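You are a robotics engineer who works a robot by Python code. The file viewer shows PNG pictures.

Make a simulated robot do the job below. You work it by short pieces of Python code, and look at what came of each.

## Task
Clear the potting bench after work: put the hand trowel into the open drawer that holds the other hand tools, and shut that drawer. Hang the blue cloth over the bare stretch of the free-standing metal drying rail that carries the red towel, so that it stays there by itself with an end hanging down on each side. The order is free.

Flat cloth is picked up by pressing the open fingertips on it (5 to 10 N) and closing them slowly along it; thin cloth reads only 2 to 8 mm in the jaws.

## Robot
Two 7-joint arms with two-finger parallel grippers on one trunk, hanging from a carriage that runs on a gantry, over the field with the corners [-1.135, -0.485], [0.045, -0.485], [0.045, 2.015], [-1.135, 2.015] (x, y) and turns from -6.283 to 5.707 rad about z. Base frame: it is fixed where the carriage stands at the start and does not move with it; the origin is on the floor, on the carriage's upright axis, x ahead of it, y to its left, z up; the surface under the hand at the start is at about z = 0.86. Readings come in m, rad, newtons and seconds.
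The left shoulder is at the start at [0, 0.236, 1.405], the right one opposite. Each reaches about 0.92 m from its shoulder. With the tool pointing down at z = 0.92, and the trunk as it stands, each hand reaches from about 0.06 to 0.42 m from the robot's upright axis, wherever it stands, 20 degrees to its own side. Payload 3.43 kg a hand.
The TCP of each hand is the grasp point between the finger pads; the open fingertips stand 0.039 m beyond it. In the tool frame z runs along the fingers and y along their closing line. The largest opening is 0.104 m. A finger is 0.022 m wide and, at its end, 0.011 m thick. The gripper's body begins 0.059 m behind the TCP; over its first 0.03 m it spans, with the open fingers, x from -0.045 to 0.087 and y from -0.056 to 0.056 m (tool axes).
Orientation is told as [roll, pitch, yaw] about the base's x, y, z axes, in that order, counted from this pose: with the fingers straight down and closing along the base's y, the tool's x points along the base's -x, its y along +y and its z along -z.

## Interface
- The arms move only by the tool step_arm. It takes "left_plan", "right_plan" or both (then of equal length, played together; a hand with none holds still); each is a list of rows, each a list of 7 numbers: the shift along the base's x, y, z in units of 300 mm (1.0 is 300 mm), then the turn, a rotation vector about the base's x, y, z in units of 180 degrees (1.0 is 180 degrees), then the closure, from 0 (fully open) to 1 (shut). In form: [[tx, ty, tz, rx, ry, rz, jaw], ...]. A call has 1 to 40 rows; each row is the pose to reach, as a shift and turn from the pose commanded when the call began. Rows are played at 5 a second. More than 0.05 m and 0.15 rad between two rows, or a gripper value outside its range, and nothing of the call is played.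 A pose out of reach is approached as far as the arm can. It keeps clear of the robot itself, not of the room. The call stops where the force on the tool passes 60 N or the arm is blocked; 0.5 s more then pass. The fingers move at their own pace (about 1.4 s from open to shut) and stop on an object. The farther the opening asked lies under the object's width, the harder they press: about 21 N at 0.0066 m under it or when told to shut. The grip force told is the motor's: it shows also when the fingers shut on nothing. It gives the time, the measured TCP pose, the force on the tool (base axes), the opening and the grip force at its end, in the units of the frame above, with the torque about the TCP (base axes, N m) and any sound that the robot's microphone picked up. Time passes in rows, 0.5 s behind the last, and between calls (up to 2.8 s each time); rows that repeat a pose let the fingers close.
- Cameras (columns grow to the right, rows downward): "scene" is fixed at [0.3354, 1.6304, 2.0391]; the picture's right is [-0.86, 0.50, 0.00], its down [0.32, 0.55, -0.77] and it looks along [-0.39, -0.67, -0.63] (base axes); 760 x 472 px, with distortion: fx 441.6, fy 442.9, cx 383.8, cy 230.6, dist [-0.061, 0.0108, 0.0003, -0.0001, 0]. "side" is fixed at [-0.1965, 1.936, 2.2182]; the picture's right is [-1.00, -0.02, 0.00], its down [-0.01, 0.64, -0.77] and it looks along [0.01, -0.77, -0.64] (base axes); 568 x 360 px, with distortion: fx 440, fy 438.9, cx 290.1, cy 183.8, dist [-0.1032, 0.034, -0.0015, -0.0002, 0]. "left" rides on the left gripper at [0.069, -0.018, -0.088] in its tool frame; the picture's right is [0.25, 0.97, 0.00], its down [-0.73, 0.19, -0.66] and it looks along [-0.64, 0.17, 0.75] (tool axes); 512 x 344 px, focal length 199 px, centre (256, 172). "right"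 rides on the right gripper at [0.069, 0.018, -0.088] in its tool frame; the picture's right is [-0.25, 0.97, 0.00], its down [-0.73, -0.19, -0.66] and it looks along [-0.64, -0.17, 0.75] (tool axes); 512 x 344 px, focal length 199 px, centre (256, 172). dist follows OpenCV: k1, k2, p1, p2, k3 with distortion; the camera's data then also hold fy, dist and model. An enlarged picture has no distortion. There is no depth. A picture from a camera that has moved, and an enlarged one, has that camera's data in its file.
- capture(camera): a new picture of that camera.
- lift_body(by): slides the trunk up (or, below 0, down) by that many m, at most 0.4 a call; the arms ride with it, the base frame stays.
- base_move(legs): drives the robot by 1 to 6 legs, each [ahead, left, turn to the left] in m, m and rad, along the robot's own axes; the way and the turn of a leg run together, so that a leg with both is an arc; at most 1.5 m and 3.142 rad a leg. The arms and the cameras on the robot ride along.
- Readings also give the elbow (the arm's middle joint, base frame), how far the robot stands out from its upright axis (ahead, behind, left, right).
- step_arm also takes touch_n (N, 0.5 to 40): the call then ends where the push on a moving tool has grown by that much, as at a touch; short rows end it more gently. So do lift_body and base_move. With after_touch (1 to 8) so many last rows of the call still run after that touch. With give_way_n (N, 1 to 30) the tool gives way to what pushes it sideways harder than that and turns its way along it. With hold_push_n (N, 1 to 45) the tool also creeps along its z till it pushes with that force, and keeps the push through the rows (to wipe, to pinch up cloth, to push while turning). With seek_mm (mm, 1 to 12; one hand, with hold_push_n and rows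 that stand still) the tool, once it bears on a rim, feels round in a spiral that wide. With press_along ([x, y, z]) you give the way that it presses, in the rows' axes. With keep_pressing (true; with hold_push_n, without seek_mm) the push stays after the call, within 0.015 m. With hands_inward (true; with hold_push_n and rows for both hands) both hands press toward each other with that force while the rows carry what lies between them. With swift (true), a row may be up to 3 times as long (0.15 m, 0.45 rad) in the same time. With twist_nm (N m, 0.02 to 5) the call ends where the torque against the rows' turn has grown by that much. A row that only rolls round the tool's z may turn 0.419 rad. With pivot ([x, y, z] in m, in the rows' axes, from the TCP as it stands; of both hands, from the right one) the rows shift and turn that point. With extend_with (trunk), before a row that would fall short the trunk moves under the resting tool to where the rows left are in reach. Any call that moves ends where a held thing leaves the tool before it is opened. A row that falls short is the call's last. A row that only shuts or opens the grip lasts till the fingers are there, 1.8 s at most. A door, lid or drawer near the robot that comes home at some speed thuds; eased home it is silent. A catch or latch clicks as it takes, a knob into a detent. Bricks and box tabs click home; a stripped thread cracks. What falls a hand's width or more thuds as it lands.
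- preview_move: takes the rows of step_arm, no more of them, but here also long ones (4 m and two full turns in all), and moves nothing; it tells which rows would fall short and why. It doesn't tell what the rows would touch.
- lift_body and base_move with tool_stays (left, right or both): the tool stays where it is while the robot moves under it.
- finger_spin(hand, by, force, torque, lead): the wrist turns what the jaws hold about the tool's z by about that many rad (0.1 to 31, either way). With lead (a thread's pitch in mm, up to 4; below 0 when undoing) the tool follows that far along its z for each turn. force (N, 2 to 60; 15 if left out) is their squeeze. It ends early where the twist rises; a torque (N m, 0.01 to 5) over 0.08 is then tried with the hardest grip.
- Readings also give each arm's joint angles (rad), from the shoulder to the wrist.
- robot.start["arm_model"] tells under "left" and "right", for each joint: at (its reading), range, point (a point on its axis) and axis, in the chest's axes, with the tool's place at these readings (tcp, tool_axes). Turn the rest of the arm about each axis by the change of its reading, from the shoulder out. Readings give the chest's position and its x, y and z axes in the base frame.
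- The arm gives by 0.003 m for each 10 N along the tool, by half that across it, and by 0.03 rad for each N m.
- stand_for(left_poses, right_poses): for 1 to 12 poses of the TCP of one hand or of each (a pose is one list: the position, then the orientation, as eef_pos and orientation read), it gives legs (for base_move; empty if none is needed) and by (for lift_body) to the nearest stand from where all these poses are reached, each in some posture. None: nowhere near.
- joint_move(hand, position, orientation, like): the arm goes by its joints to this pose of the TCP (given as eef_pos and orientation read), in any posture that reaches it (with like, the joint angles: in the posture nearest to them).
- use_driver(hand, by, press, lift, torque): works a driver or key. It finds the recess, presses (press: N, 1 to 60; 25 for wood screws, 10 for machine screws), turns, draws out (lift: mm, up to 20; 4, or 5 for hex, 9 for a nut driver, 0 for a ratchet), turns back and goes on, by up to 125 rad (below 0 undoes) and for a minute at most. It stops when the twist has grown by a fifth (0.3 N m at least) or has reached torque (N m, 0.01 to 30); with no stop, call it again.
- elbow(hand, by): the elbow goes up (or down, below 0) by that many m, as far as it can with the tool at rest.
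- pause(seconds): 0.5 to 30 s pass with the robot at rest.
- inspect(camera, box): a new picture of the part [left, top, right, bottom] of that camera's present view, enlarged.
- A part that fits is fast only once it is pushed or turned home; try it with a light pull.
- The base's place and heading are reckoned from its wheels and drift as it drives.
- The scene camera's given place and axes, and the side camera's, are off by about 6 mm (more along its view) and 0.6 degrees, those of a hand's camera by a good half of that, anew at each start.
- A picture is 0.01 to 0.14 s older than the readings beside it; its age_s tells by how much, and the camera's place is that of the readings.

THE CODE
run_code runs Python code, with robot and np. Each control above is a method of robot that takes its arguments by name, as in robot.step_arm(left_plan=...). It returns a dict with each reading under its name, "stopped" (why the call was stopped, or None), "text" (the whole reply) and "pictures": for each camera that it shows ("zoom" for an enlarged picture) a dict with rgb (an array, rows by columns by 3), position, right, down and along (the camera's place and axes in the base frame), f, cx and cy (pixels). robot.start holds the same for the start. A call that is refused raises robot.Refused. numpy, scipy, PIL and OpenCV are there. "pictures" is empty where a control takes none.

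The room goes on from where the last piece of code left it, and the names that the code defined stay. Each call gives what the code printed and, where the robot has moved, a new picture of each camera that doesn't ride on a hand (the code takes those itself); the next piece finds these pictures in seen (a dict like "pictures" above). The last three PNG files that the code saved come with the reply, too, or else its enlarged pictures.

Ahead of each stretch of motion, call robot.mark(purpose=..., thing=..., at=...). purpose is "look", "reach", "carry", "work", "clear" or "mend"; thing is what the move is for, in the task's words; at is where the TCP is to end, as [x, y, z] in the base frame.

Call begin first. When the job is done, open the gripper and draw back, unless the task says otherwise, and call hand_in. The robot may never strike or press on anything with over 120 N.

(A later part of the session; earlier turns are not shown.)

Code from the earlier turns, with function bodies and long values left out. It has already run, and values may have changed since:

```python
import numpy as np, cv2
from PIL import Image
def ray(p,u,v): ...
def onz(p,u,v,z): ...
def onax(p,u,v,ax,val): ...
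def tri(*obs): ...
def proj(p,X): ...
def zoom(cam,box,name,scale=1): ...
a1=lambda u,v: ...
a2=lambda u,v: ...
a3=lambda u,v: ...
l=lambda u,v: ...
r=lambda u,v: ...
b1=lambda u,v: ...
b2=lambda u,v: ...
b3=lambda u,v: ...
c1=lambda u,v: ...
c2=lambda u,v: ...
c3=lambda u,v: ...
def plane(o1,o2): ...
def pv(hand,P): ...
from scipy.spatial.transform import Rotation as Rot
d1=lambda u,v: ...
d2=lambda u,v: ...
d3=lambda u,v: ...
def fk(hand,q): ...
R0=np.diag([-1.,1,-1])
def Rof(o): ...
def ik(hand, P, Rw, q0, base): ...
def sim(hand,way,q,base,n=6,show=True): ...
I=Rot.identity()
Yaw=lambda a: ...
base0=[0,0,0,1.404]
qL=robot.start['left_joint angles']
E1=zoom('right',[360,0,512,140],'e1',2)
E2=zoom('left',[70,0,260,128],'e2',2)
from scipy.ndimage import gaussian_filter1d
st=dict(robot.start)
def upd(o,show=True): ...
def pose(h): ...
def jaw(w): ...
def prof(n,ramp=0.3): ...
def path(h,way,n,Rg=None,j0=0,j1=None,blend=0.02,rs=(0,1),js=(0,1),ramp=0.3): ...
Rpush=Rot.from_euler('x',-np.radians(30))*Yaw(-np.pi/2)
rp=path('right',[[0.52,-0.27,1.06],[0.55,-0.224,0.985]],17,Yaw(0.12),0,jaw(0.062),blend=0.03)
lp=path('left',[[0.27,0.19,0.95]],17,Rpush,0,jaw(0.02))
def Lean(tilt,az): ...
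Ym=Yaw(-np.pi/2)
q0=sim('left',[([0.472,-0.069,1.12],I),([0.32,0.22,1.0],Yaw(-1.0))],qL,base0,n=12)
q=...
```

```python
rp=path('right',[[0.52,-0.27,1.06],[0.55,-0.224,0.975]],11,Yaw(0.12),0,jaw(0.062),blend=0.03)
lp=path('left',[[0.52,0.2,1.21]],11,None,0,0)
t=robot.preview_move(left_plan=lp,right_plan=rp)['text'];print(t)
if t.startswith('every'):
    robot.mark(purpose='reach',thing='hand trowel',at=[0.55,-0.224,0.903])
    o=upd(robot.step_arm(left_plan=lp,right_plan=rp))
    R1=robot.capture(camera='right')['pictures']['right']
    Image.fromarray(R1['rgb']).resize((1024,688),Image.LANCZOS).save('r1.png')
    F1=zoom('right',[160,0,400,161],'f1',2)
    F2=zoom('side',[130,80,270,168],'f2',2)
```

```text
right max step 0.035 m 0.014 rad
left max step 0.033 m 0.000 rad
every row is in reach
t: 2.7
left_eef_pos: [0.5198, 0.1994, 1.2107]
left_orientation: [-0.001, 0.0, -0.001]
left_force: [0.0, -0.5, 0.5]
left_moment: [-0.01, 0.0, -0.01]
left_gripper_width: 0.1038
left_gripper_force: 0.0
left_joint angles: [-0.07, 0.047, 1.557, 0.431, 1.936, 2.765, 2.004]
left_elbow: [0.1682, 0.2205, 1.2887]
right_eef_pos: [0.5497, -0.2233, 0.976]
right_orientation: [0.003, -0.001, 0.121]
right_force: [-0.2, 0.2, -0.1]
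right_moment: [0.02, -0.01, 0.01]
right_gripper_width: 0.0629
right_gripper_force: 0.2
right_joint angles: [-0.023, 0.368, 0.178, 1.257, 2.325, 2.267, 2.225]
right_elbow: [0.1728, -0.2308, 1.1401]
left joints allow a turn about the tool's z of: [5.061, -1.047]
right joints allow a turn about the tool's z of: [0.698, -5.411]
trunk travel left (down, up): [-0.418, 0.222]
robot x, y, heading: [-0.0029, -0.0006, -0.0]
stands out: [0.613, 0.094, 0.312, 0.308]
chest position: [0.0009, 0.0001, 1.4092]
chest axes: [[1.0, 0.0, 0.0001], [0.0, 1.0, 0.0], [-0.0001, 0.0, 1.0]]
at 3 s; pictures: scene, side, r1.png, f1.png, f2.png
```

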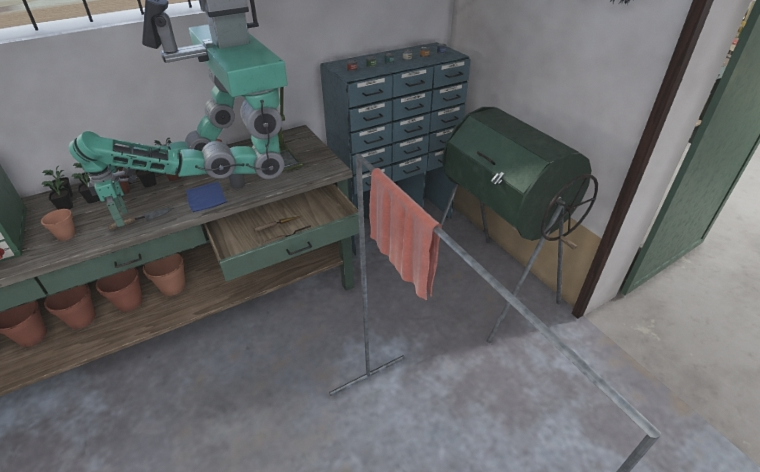

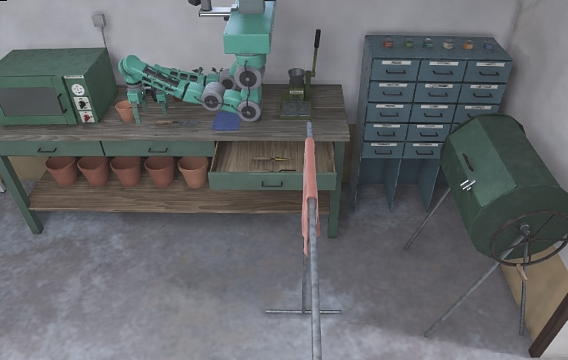

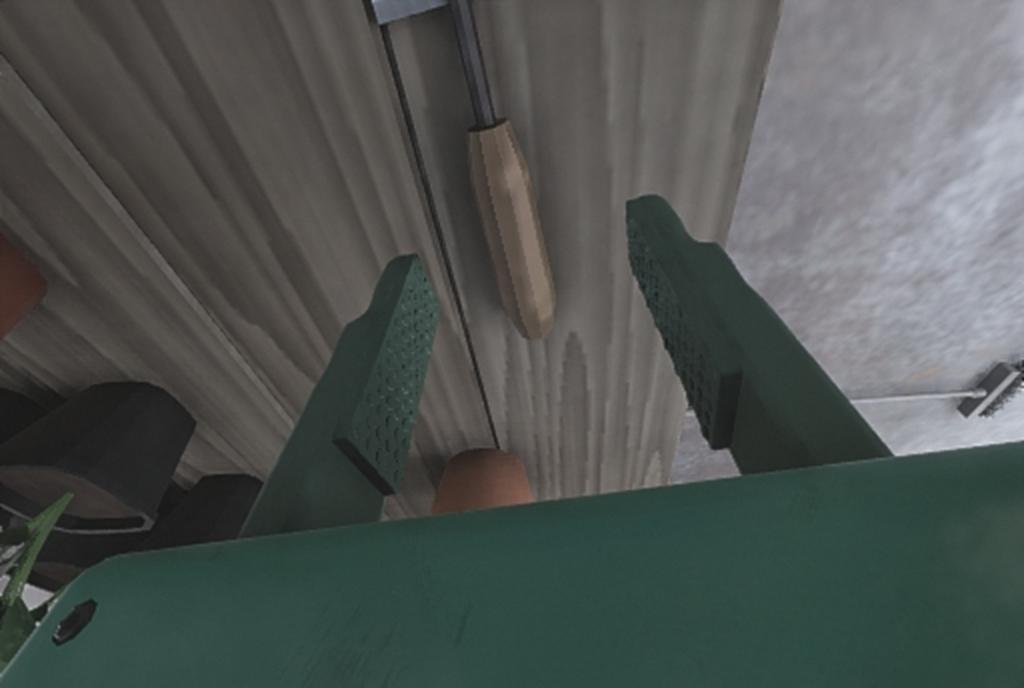

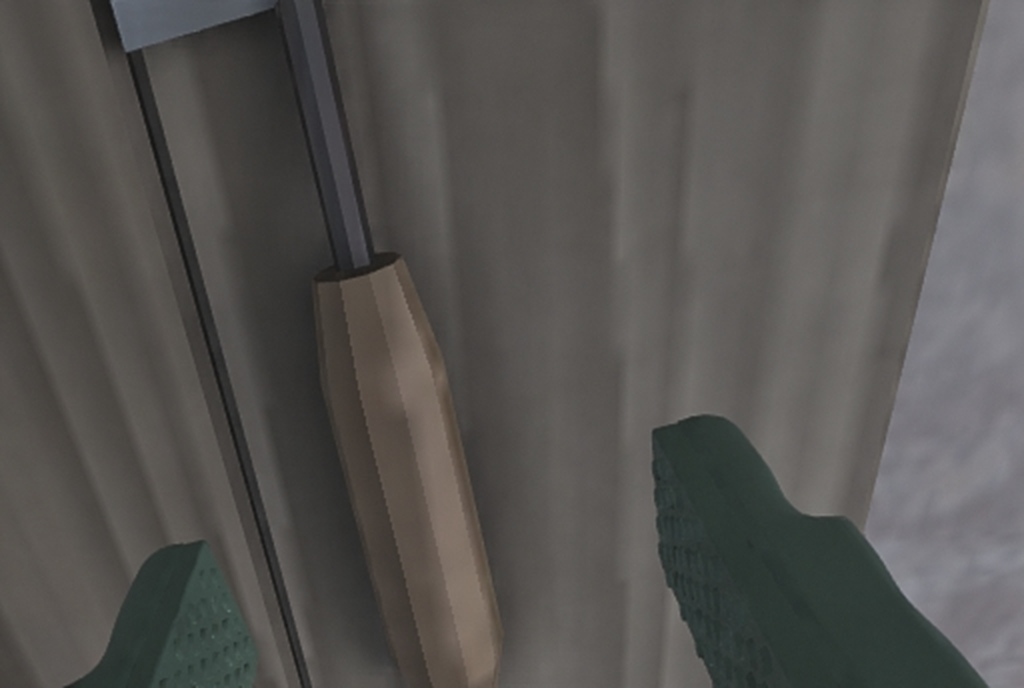

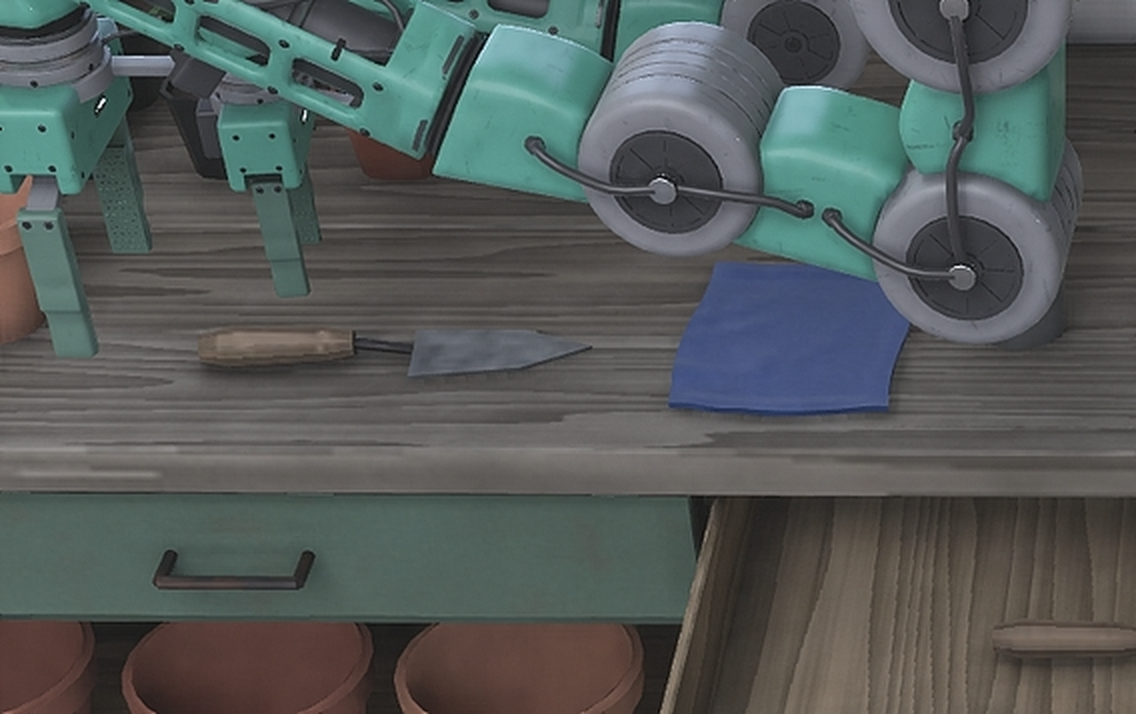

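```python
f1=lambda u,v:(F1,u/2,v/2); f2=lambda u,v:(F2,u/2,v/2); e1=lambda u,v:(E1,u/2,v/2); e2=lambda u,v:(E2,u/2,v/2); r1=lambda u,v:(R1,u/2,v/2)
print('hfront',tri(f1(357,267),e1(636,440)),tri(f1(357,267),e1(636,440),e2(388,355)))
print('farc',tri(f1(126,52),e1(504,323)),tri(f1(126,52),e1(504,323),e2(246,159)))
print('hend',onz(*r1(537,333),0.878),'hfront',onz(*f1(357,267),0.878))
P,Rr=pose('right');T=Rr.as_matrix()@R0
for s in(1,-1): print('tip corner',proj(F1,P+T@[0.011,s*0.0315,0.039])*2,proj(F1,P+T@[-0.011,s*0.0315,0.039])*2)
print('side: right tip',proj(F2,P+T@[0,0.0425,0.039])*2,'left tip',proj(F2,np.array(st['left_eef_pos'])+[0,0.063,-0.039])*2)
G1=zoom('scene',[85,180,175,236],'g1',1.5)
G2=zoom('scene',[170,170,250,220],'g2',1.5)
print('scene: right tip',proj(G1,P+T@[0,0.0425,0.039])*1.5,'left tip',proj(G1,np.array(st['left_eef_pos'])+[0,0.063,-0.039])*1.5)
CAL=[('side',a1(282,211),np.array([0.472,-0.006,1.0833])),('scene',a3(538,163),np.array([0.472,-0.006,1.0833])),('side',f2(294,296),P+T@[0,0.0425,0.039]),('side',f2(76,358),np.array(st['left_eef_pos'])+[0,0.063,-0.039])]
tipR=P+T@[0,0.0425,0.039];tipL=np.array(st['left_eef_pos'])+[0,0.063,-0.039]
```

```text
hfront (array([ 0.5158, -0.2293,  0.8837]), [0.0004, 0.0004]) (array([ 0.516 , -0.2301,  0.8857]), [0.0008, 0.0015, 0.0018])
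farc (array([ 0.4795, -0.2642,  0.8726]), [0.0006, 0.0006]) (array([ 0.4802, -0.2648,  0.8747]), [0.0009, 0.0019, 0.0023])
hend [ 0.6317 -0.2198  0.878 ] hfront [ 0.5175 -0.2299  0.878 ]
tip corner [598.1517 452.3963] [612.5436 575.1318]
tip corner [213.1798 546.2283] [261.6622 652.1339]
side: right tip [296.8918 288.6717] left tip [ 76.8716 338.4717]
scene: right tip [513.262  415.3519] left tip [454.2393 551.8836]
at 3 s; pictures: g1.png, g2.png
```

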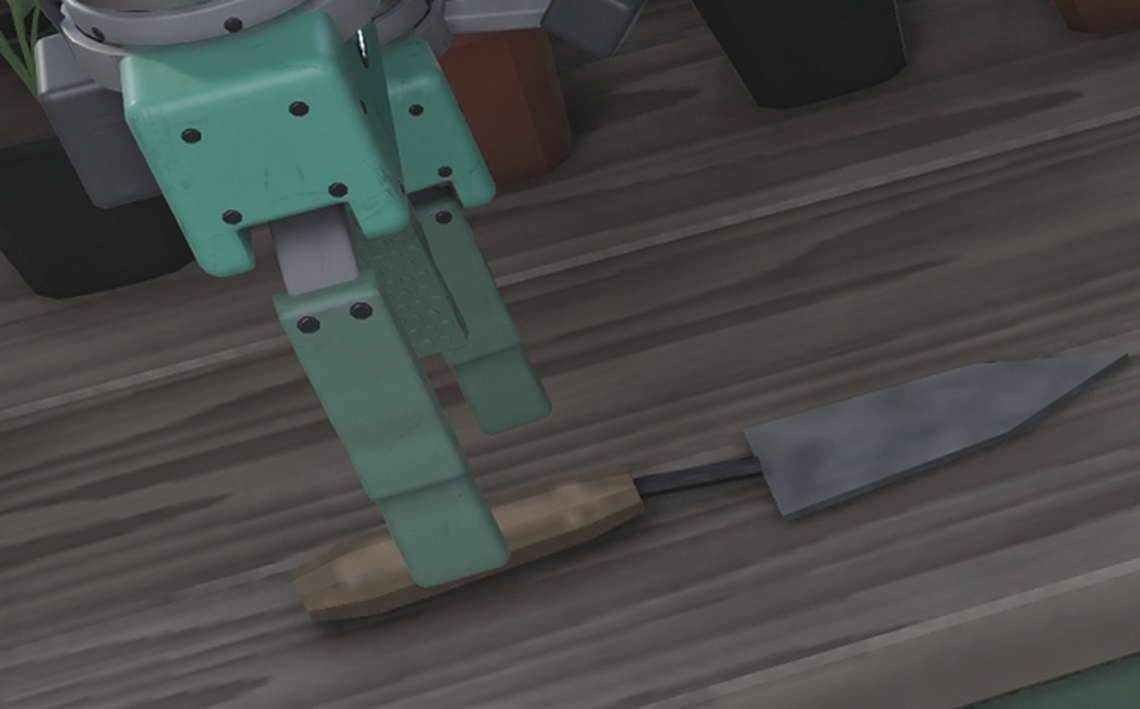

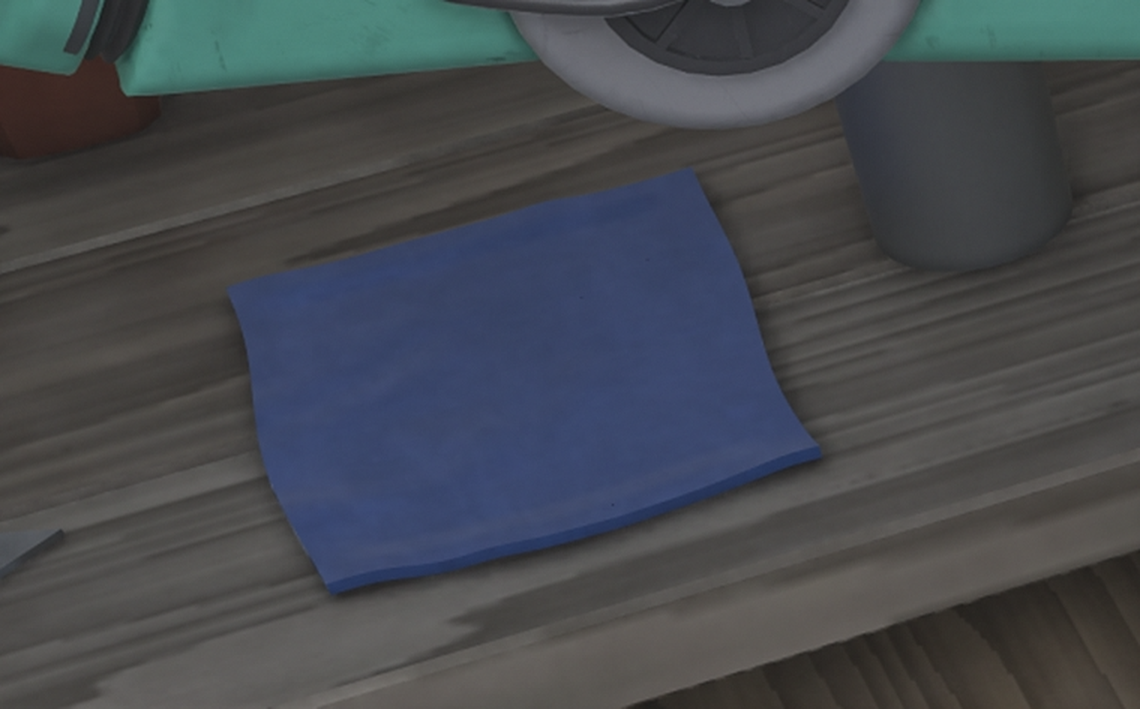

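```python
g1=lambda u,v:(G1,u/1.5,v/1.5); g2=lambda u,v:(G2,u/1.5,v/1.5)
x,e=tri(f2(294,296),g1(518,424));print('right tip',x,e,'true',tipR,'corr',tipR-x)
x,e=tri(f2(76,358),g1(465,577));print('left tip',x,e,'true',tipL,'corr',tipL-x)
for nm,ob,P_,T_ in [('+y now',f1(652,430),P,T),('-y now',f1(205,541),P,T),('+y start',r(692,174),np.array(robot.start['right_eef_pos']),R0),('-y start',r(362,252),np.array(robot.start['right_eef_pos']),R0),('L -y',l(353,183),np.array(robot.start['left_eef_pos']),R0),('L +y',l(664,259),np.array(robot.start['left_eef_pos']),R0)]:
    o_,d_=ray(*ob);o_=T_.T@(o_-P_);d_=T_.T@d_
    print(nm,o_+d_*(0.039-o_[2])/d_[2],o_+d_*(0.011-o_[0])/d_[0])
for q in [(228,289),(330,584),(822,448),(691,168),(585,517)]: print(onz(*g2(*q),0.865))
```

```text
right tip [ 0.5431 -0.1685  0.9398] [0.0008, 0.0008] true [ 0.5446 -0.181   0.9371] corr [ 0.0015 -0.0125 -0.0027]
left tip [0.5193 0.2701 1.1659] [0.0018, 0.0018] true [0.5198 0.2624 1.1717] corr [ 0.0005 -0.0077  0.0058]
+y now [0.0124 0.0397 0.039 ] [0.011  0.0402 0.0422]
-y now [ 0.0122 -0.0324  0.039 ] [ 0.011  -0.0335  0.0417]
+y start [0.0159 0.0613 0.039 ] [0.011  0.0653 0.0506]
-y start [ 0.0176 -0.0496  0.039 ] [ 0.011  -0.0582  0.0551]
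L -y [ 0.0148 -0.0548  0.039 ] [ 0.011  -0.0574  0.0478]
L +y [0.0154 0.052  0.039 ] [0.011  0.0577 0.0493]
[ 0.2808 -0.3424  0.865 ]
[ 0.2862 -0.1513  0.865 ]
[ 0.1301 -0.1468  0.865 ]
[ 0.1251 -0.3389  0.865 ]
[ 0.2069 -0.147   0.865 ]
at 3 s; pictures: none, as the robot has not moved
```

```python
rp=path('right',[[0.548,-0.228,0.906]],7,Yaw(0.11),jaw(0.062))
rp+= [rp[-1][:6]+[1.0]]
o=upd(robot.step_arm(right_plan=rp))
R2=robot.capture(camera='right')['pictures']['right']
Image.fromarray(R2['rgb']).resize((1024,688),Image.LANCZOS).save('r2.png')
_=zoom('side',[130,80,240,150],'f2',2)
```

```text
right max step 0.013 m 0.002 rad
t: 5.8
left_eef_pos: [0.5196, 0.1991, 1.2106]
left_orientation: [-0.001, 0.0, 0.001]
left_force: [0.0, 0.0, -0.1]
left_moment: [-0.01, -0.01, 0.02]
left_gripper_width: 0.1038
left_gripper_force: 0.0
left_joint angles: [-0.07, 0.045, 1.557, 0.431, 1.936, 2.765, 2.004]
left_elbow: [0.1703, 0.2254, 1.2901]
right_eef_pos: [0.5468, -0.228, 0.9038]
right_orientation: [0.0, 0.001, 0.108]
right_force: [0.5, 0.1, -0.4]
right_moment: [-0.01, -0.01, 0.01]
right_gripper_width: 0.0232
right_gripper_force: 20.8
right_joint angles: [-0.014, 0.398, 0.073, 1.159, 2.477, 2.0, 2.386]
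right_elbow: [0.1693, -0.2342, 1.1342]
right joints allow a turn about the tool's z of: [0.524, -5.411]
trunk travel left (down, up): [-0.422, 0.218]
robot x, y, heading: [-0.0029, -0.0006, -0.0]
stands out: [0.61, 0.094, 0.312, 0.308]
chest position: [0.0008, 0.0001, 1.4091]
chest axes: [[1.0, 0.0, 0.0], [0.0, 1.0, -0.0001], [0.0, 0.0001, 1.0]]
at 6 s; pictures: scene, side, r2.png, f2.png
```

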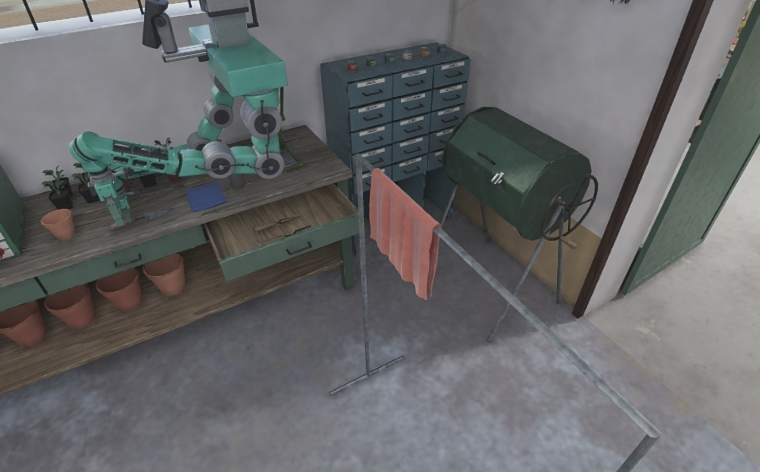

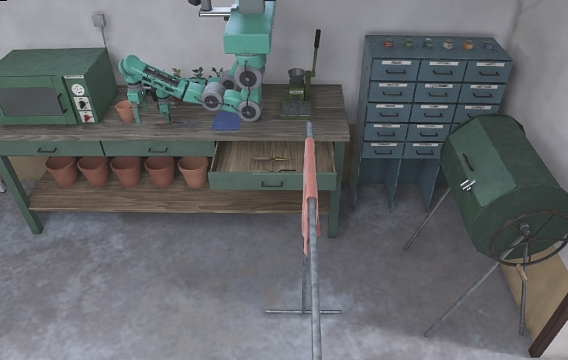

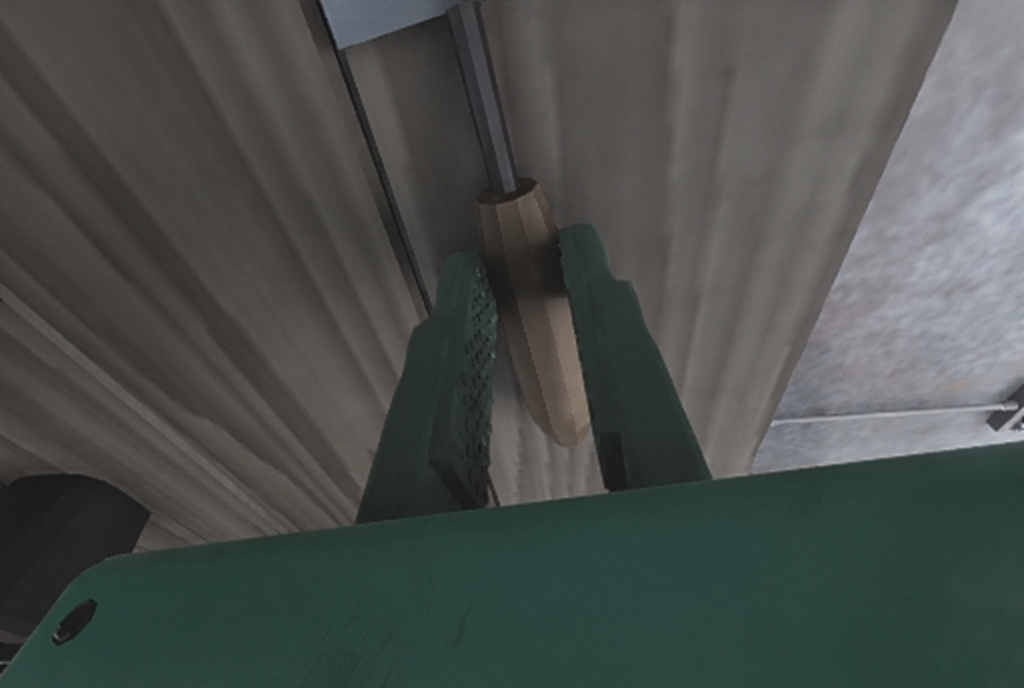

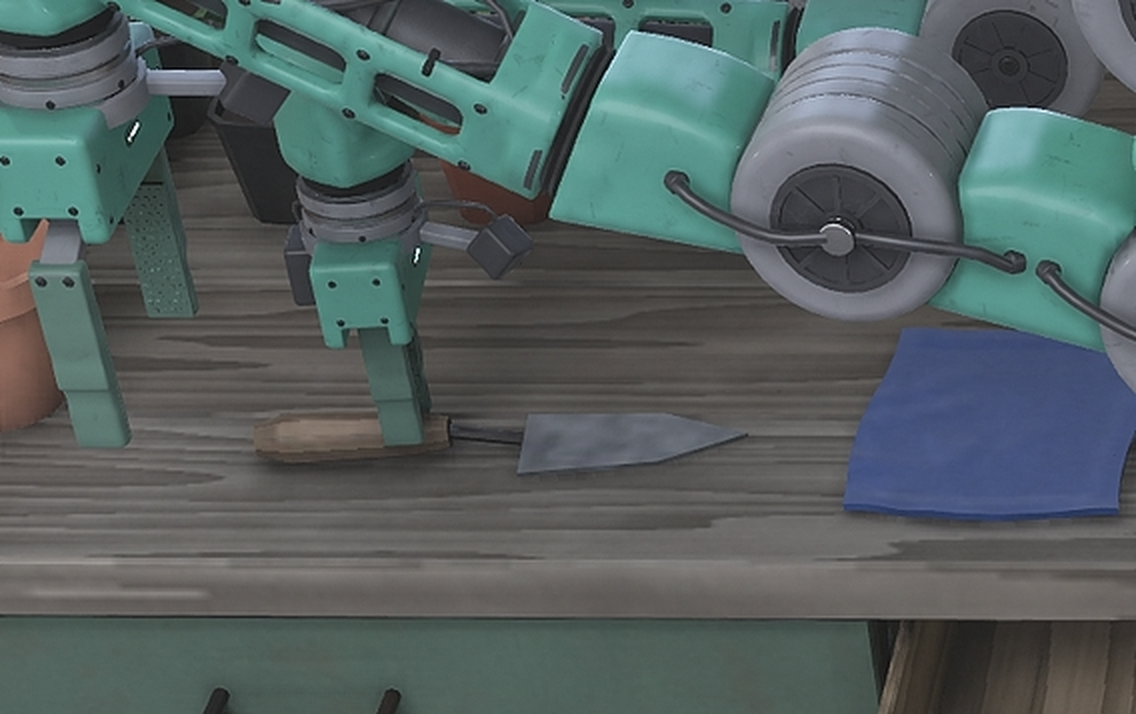

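```python
r2=lambda u,v:(R2,u/2,v/2)
print('hfront',tri(r2(508,191),f1(357,267)),tri(r2(508,191),e1(636,440)))
print('farc',tri(r2(339,49),f1(126,52)),tri(r2(339,49),e1(504,323)))
print('hend',tri(r2(568,445),r1(537,339)))
P,Rr=pose('right');T=Rr.as_matrix()@R0
H1=zoom('side',[150,105,190,130],'h1',2)
H2=zoom('scene',[105,205,150,233],'h2',1.5)
H3=zoom('right',[190,70,340,230],'h3',2)
print(proj(H1,P+T@[0,0.0226,0.039])*2,proj(H2,P+T@[0,0.0226,0.039])*1.5,H1['f'],H2['f'])
for s in(1,-1): print('tip corner',proj(H3,P+T@[0.011,s*0.0116,0.039])*2)
```

```text
hfront (array([ 0.5159, -0.2275,  0.8842]), [0.002, 0.002]) (array([ 0.5176, -0.2258,  0.8792]), [0.0002, 0.0002])
farc (array([ 0.4805, -0.272 ,  0.8433]), [0.0004, 0.0004]) (array([ 0.4802, -0.2623,  0.8698]), [0.0001, 0.0001])
hend (array([ 0.6259, -0.218 ,  0.89  ]), [0.0019, 0.0019])
[541.2916 532.7353] [643.9824 448.809 ] 6069.3 6516.0
tip corner [534.5659 177.8988]
tip corner [392.3937 212.8465]
at 6 s; pictures: h1.png, h2.png, h3.png
```

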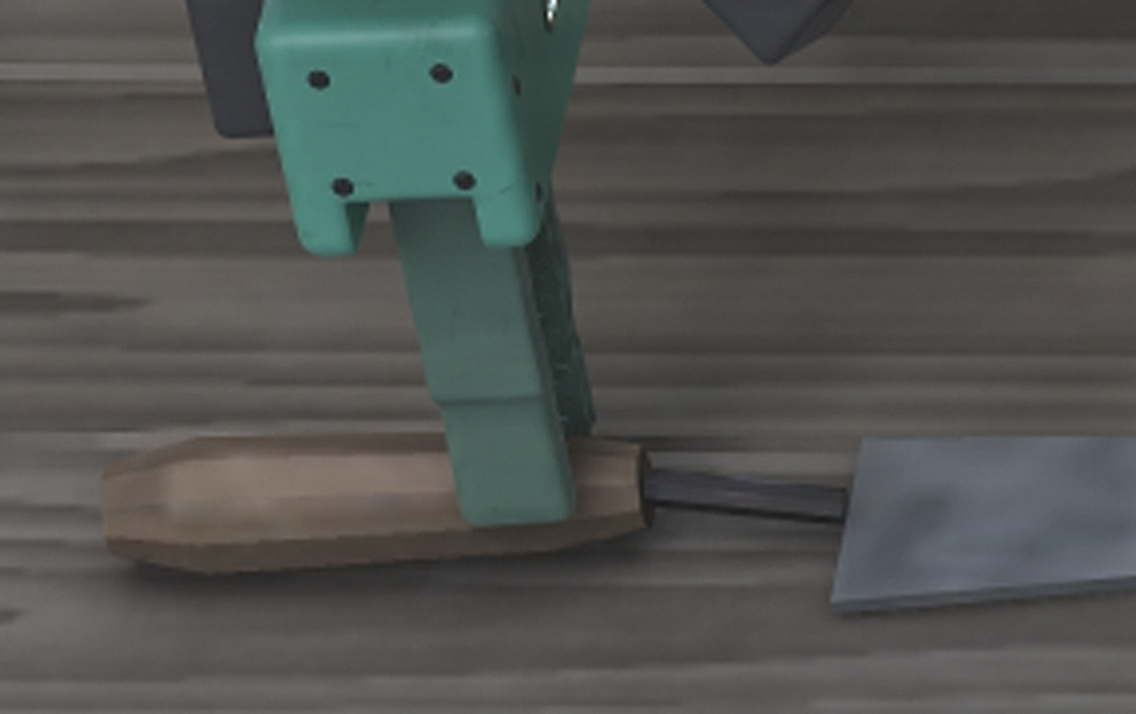

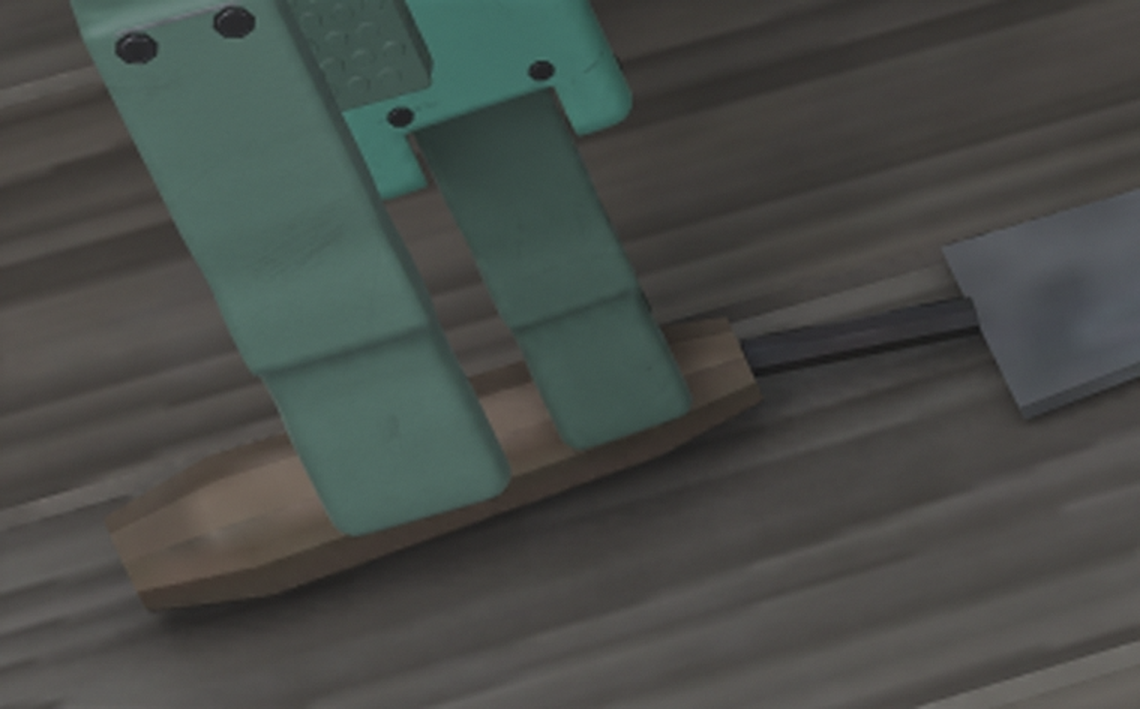

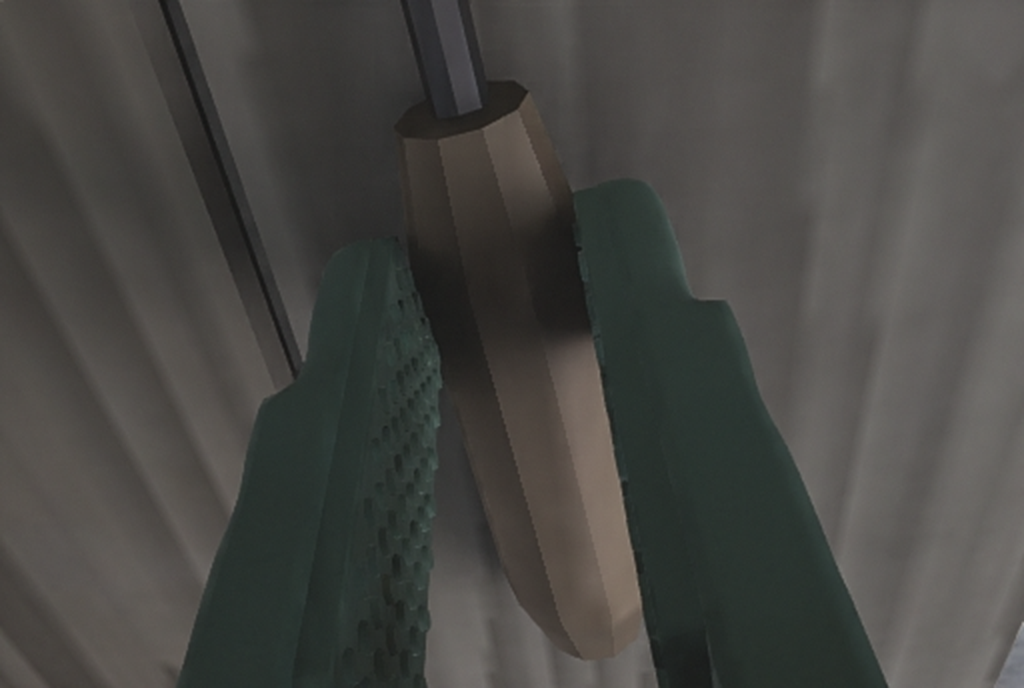

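```python
tiplen=lambda w:0.039-0.21*(0.104-w)
robot.mark(purpose='mend',thing='hand trowel',at=[0.547,-0.228,0.892])
j=jaw(0.036)
rp=[[0,0,0,0,0,0,j],[0,0,-0.004/.3,0,0,0,j],[0,0,-0.009/.3,0,0,0,j],[0,0,-0.0125/.3,0,0,0,j],[0,0,-0.0125/.3,0,0,0,1]]
o=upd(robot.step_arm(right_plan=rp))
H1=zoom('side',[150,105,190,130],'h1',2)
H3=zoom('right',[190,70,340,230],'h3',2)
```

```text
t: 8.5
left_eef_pos: [0.5197, 0.1992, 1.2106]
left_orientation: [-0.001, 0.0, 0.001]
left_force: [1.0, 0.1, 0.1]
left_moment: [0.03, 0.0, -0.01]
left_gripper_width: 0.1038
left_gripper_force: 0.0
left_joint angles: [-0.07, 0.045, 1.557, 0.431, 1.936, 2.765, 2.004]
left_elbow: [0.1703, 0.2254, 1.2901]
right_eef_pos: [0.5481, -0.2261, 0.8912]
right_orientation: [0.0, 0.001, 0.108]
right_force: [0.0, -0.2, -0.1]
right_moment: [0.02, -0.04, 0.01]
right_gripper_width: 0.0268
right_gripper_force: 20.8
right_joint angles: [-0.016, 0.412, 0.058, 1.131, 2.503, 1.955, 2.41]
right_elbow: [0.1711, -0.234, 1.1356]
right joints allow a turn about the tool's z of: [0.524, -5.411]
trunk travel left (down, up): [-0.422, 0.218]
robot x, y, heading: [-0.0029, -0.0006, -0.0]
stands out: [0.61, 0.094, 0.312, 0.308]
chest position: [0.0008, 0.0001, 1.4091]
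chest axes: [[1.0, 0.0, 0.0], [0.0, 1.0, 0.0], [0.0, 0.0, 1.0]]
at 9 s; pictures: scene, side, h1.png, h3.png
```

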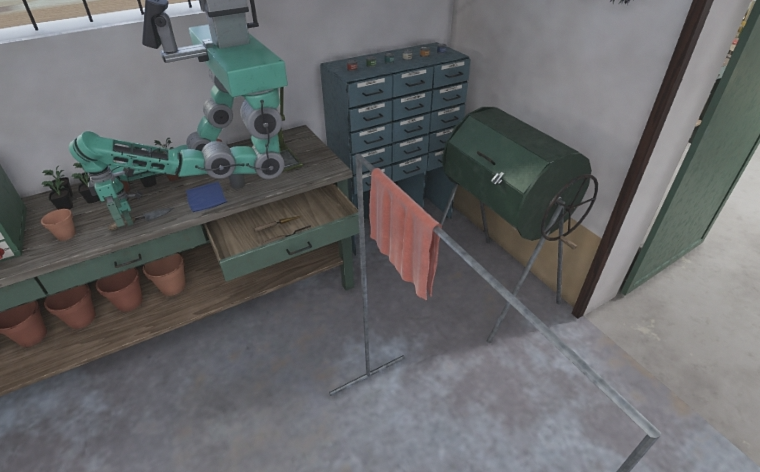

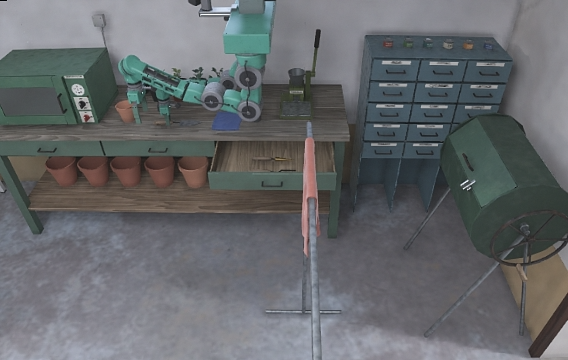

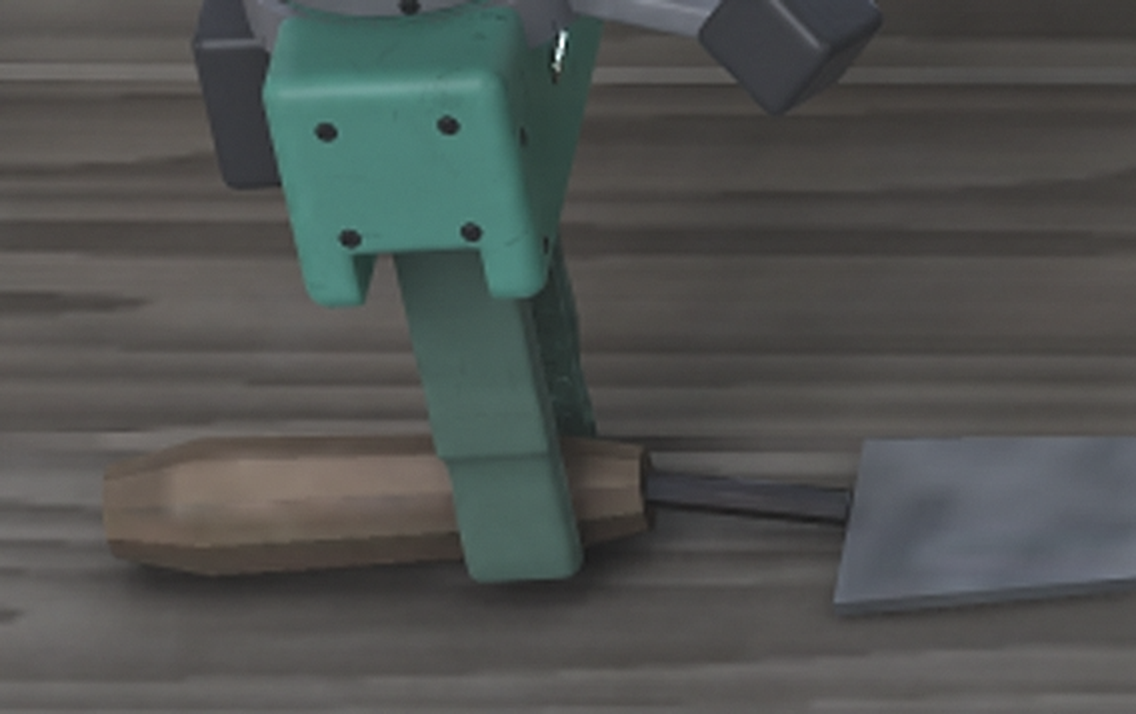

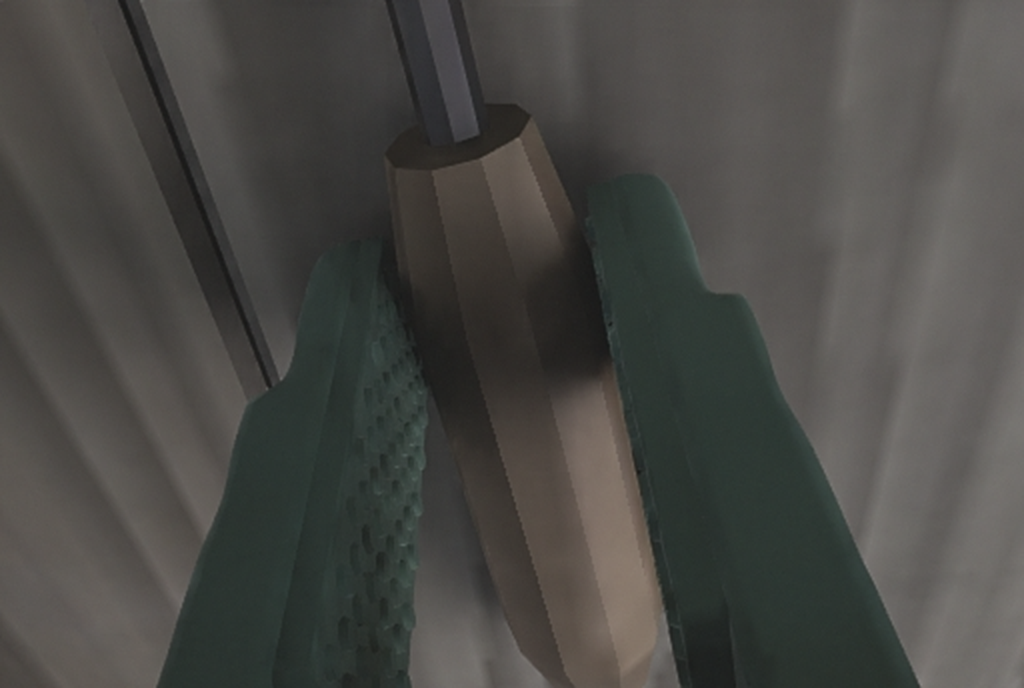

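```python
def leg_to(x,y,h):
    x0,y0,h0=st['robot x, y, heading'];th=h-h0
    d=Yaw(-h0).apply([x-x0,y-y0,0])[:2]
    if abs(th)>1e-4:
        V=np.array([[np.sin(th),-(1-np.cos(th))],[1-np.cos(th),np.sin(th)]])/th;d=np.linalg.solve(V,d)
    return [float(d[0]),float(d[1]),float(th)]
robot.mark(purpose='carry',thing='hand trowel',at=[0.135,-0.02,0.745])
rp=path('right',[[0.546,-0.224,0.95],[0.5,-0.17,0.965]],8,Yaw(0.35),1,rs=(0.25,1))
o=upd(robot.step_arm(right_plan=rp),False);print(o['stopped'],o['right_gripper_width'],o['right_force'],o['right_moment'])
_=zoom('side',[140,80,250,150],'h1',2)
if o['stopped'] is None and o['right_gripper_width']>0.024:
    lg=leg_to(-0.117,0.295,-0.6);print(lg)
    o=upd(robot.base_move(legs=[lg]))
    R3=robot.capture(camera='right')['pictures']['right']
    Image.fromarray(R3['rgb']).resize((1024,688),Image.LANCZOS).save('r3.png')
    J1=zoom('scene',[170,150,350,290],'j1',1.5)
```

```text
right max step 0.020 m 0.052 rad
None 0.0268 [0.4, 1.2, -1.5] [0.02, -0.02, 0.03]
[-0.19933628436110423, 0.25244833178915355, -0.6]
t: 13.2
left_eef_pos: [0.427, 0.1658, 1.211]
left_orientation: [0.0, -0.002, -0.599]
left_force: [0.7, -0.1, 0.2]
left_moment: [-0.01, 0.02, 0.0]
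left_gripper_width: 0.1038
left_gripper_force: 0.1
left_joint angles: [-0.07, 0.045, 1.557, 0.431, 1.934, 2.765, 2.005]
left_elbow: [0.1498, 0.3861, 1.2907]
right_eef_pos: [0.1995, -0.1306, 0.965]
right_orientation: [-0.005, -0.002, -0.247]
right_force: [-1.0, 0.2, -1.0]
right_moment: [-0.04, -0.01, -0.05]
right_gripper_width: 0.0268
right_gripper_force: 20.5
right_joint angles: [-0.129, 0.183, 0.237, 1.415, 2.285, 2.316, 2.063]
right_elbow: [-0.1313, 0.0442, 1.1188]
trunk travel left (down, up): [-0.422, 0.218]
robot x, y, heading: [-0.1102, 0.294, -0.603]
stands out: [0.581, 0.094, 0.312, 0.315]
chest position: [-0.1145, 0.2931, 1.4089]
chest axes: [[0.8258, -0.5639, -0.0002], [0.5639, 0.8258, 0.0001], [0.0001, -0.0002, 1.0]]
at 13 s; pictures: scene, side, h1.png, r3.png, j1.png
```

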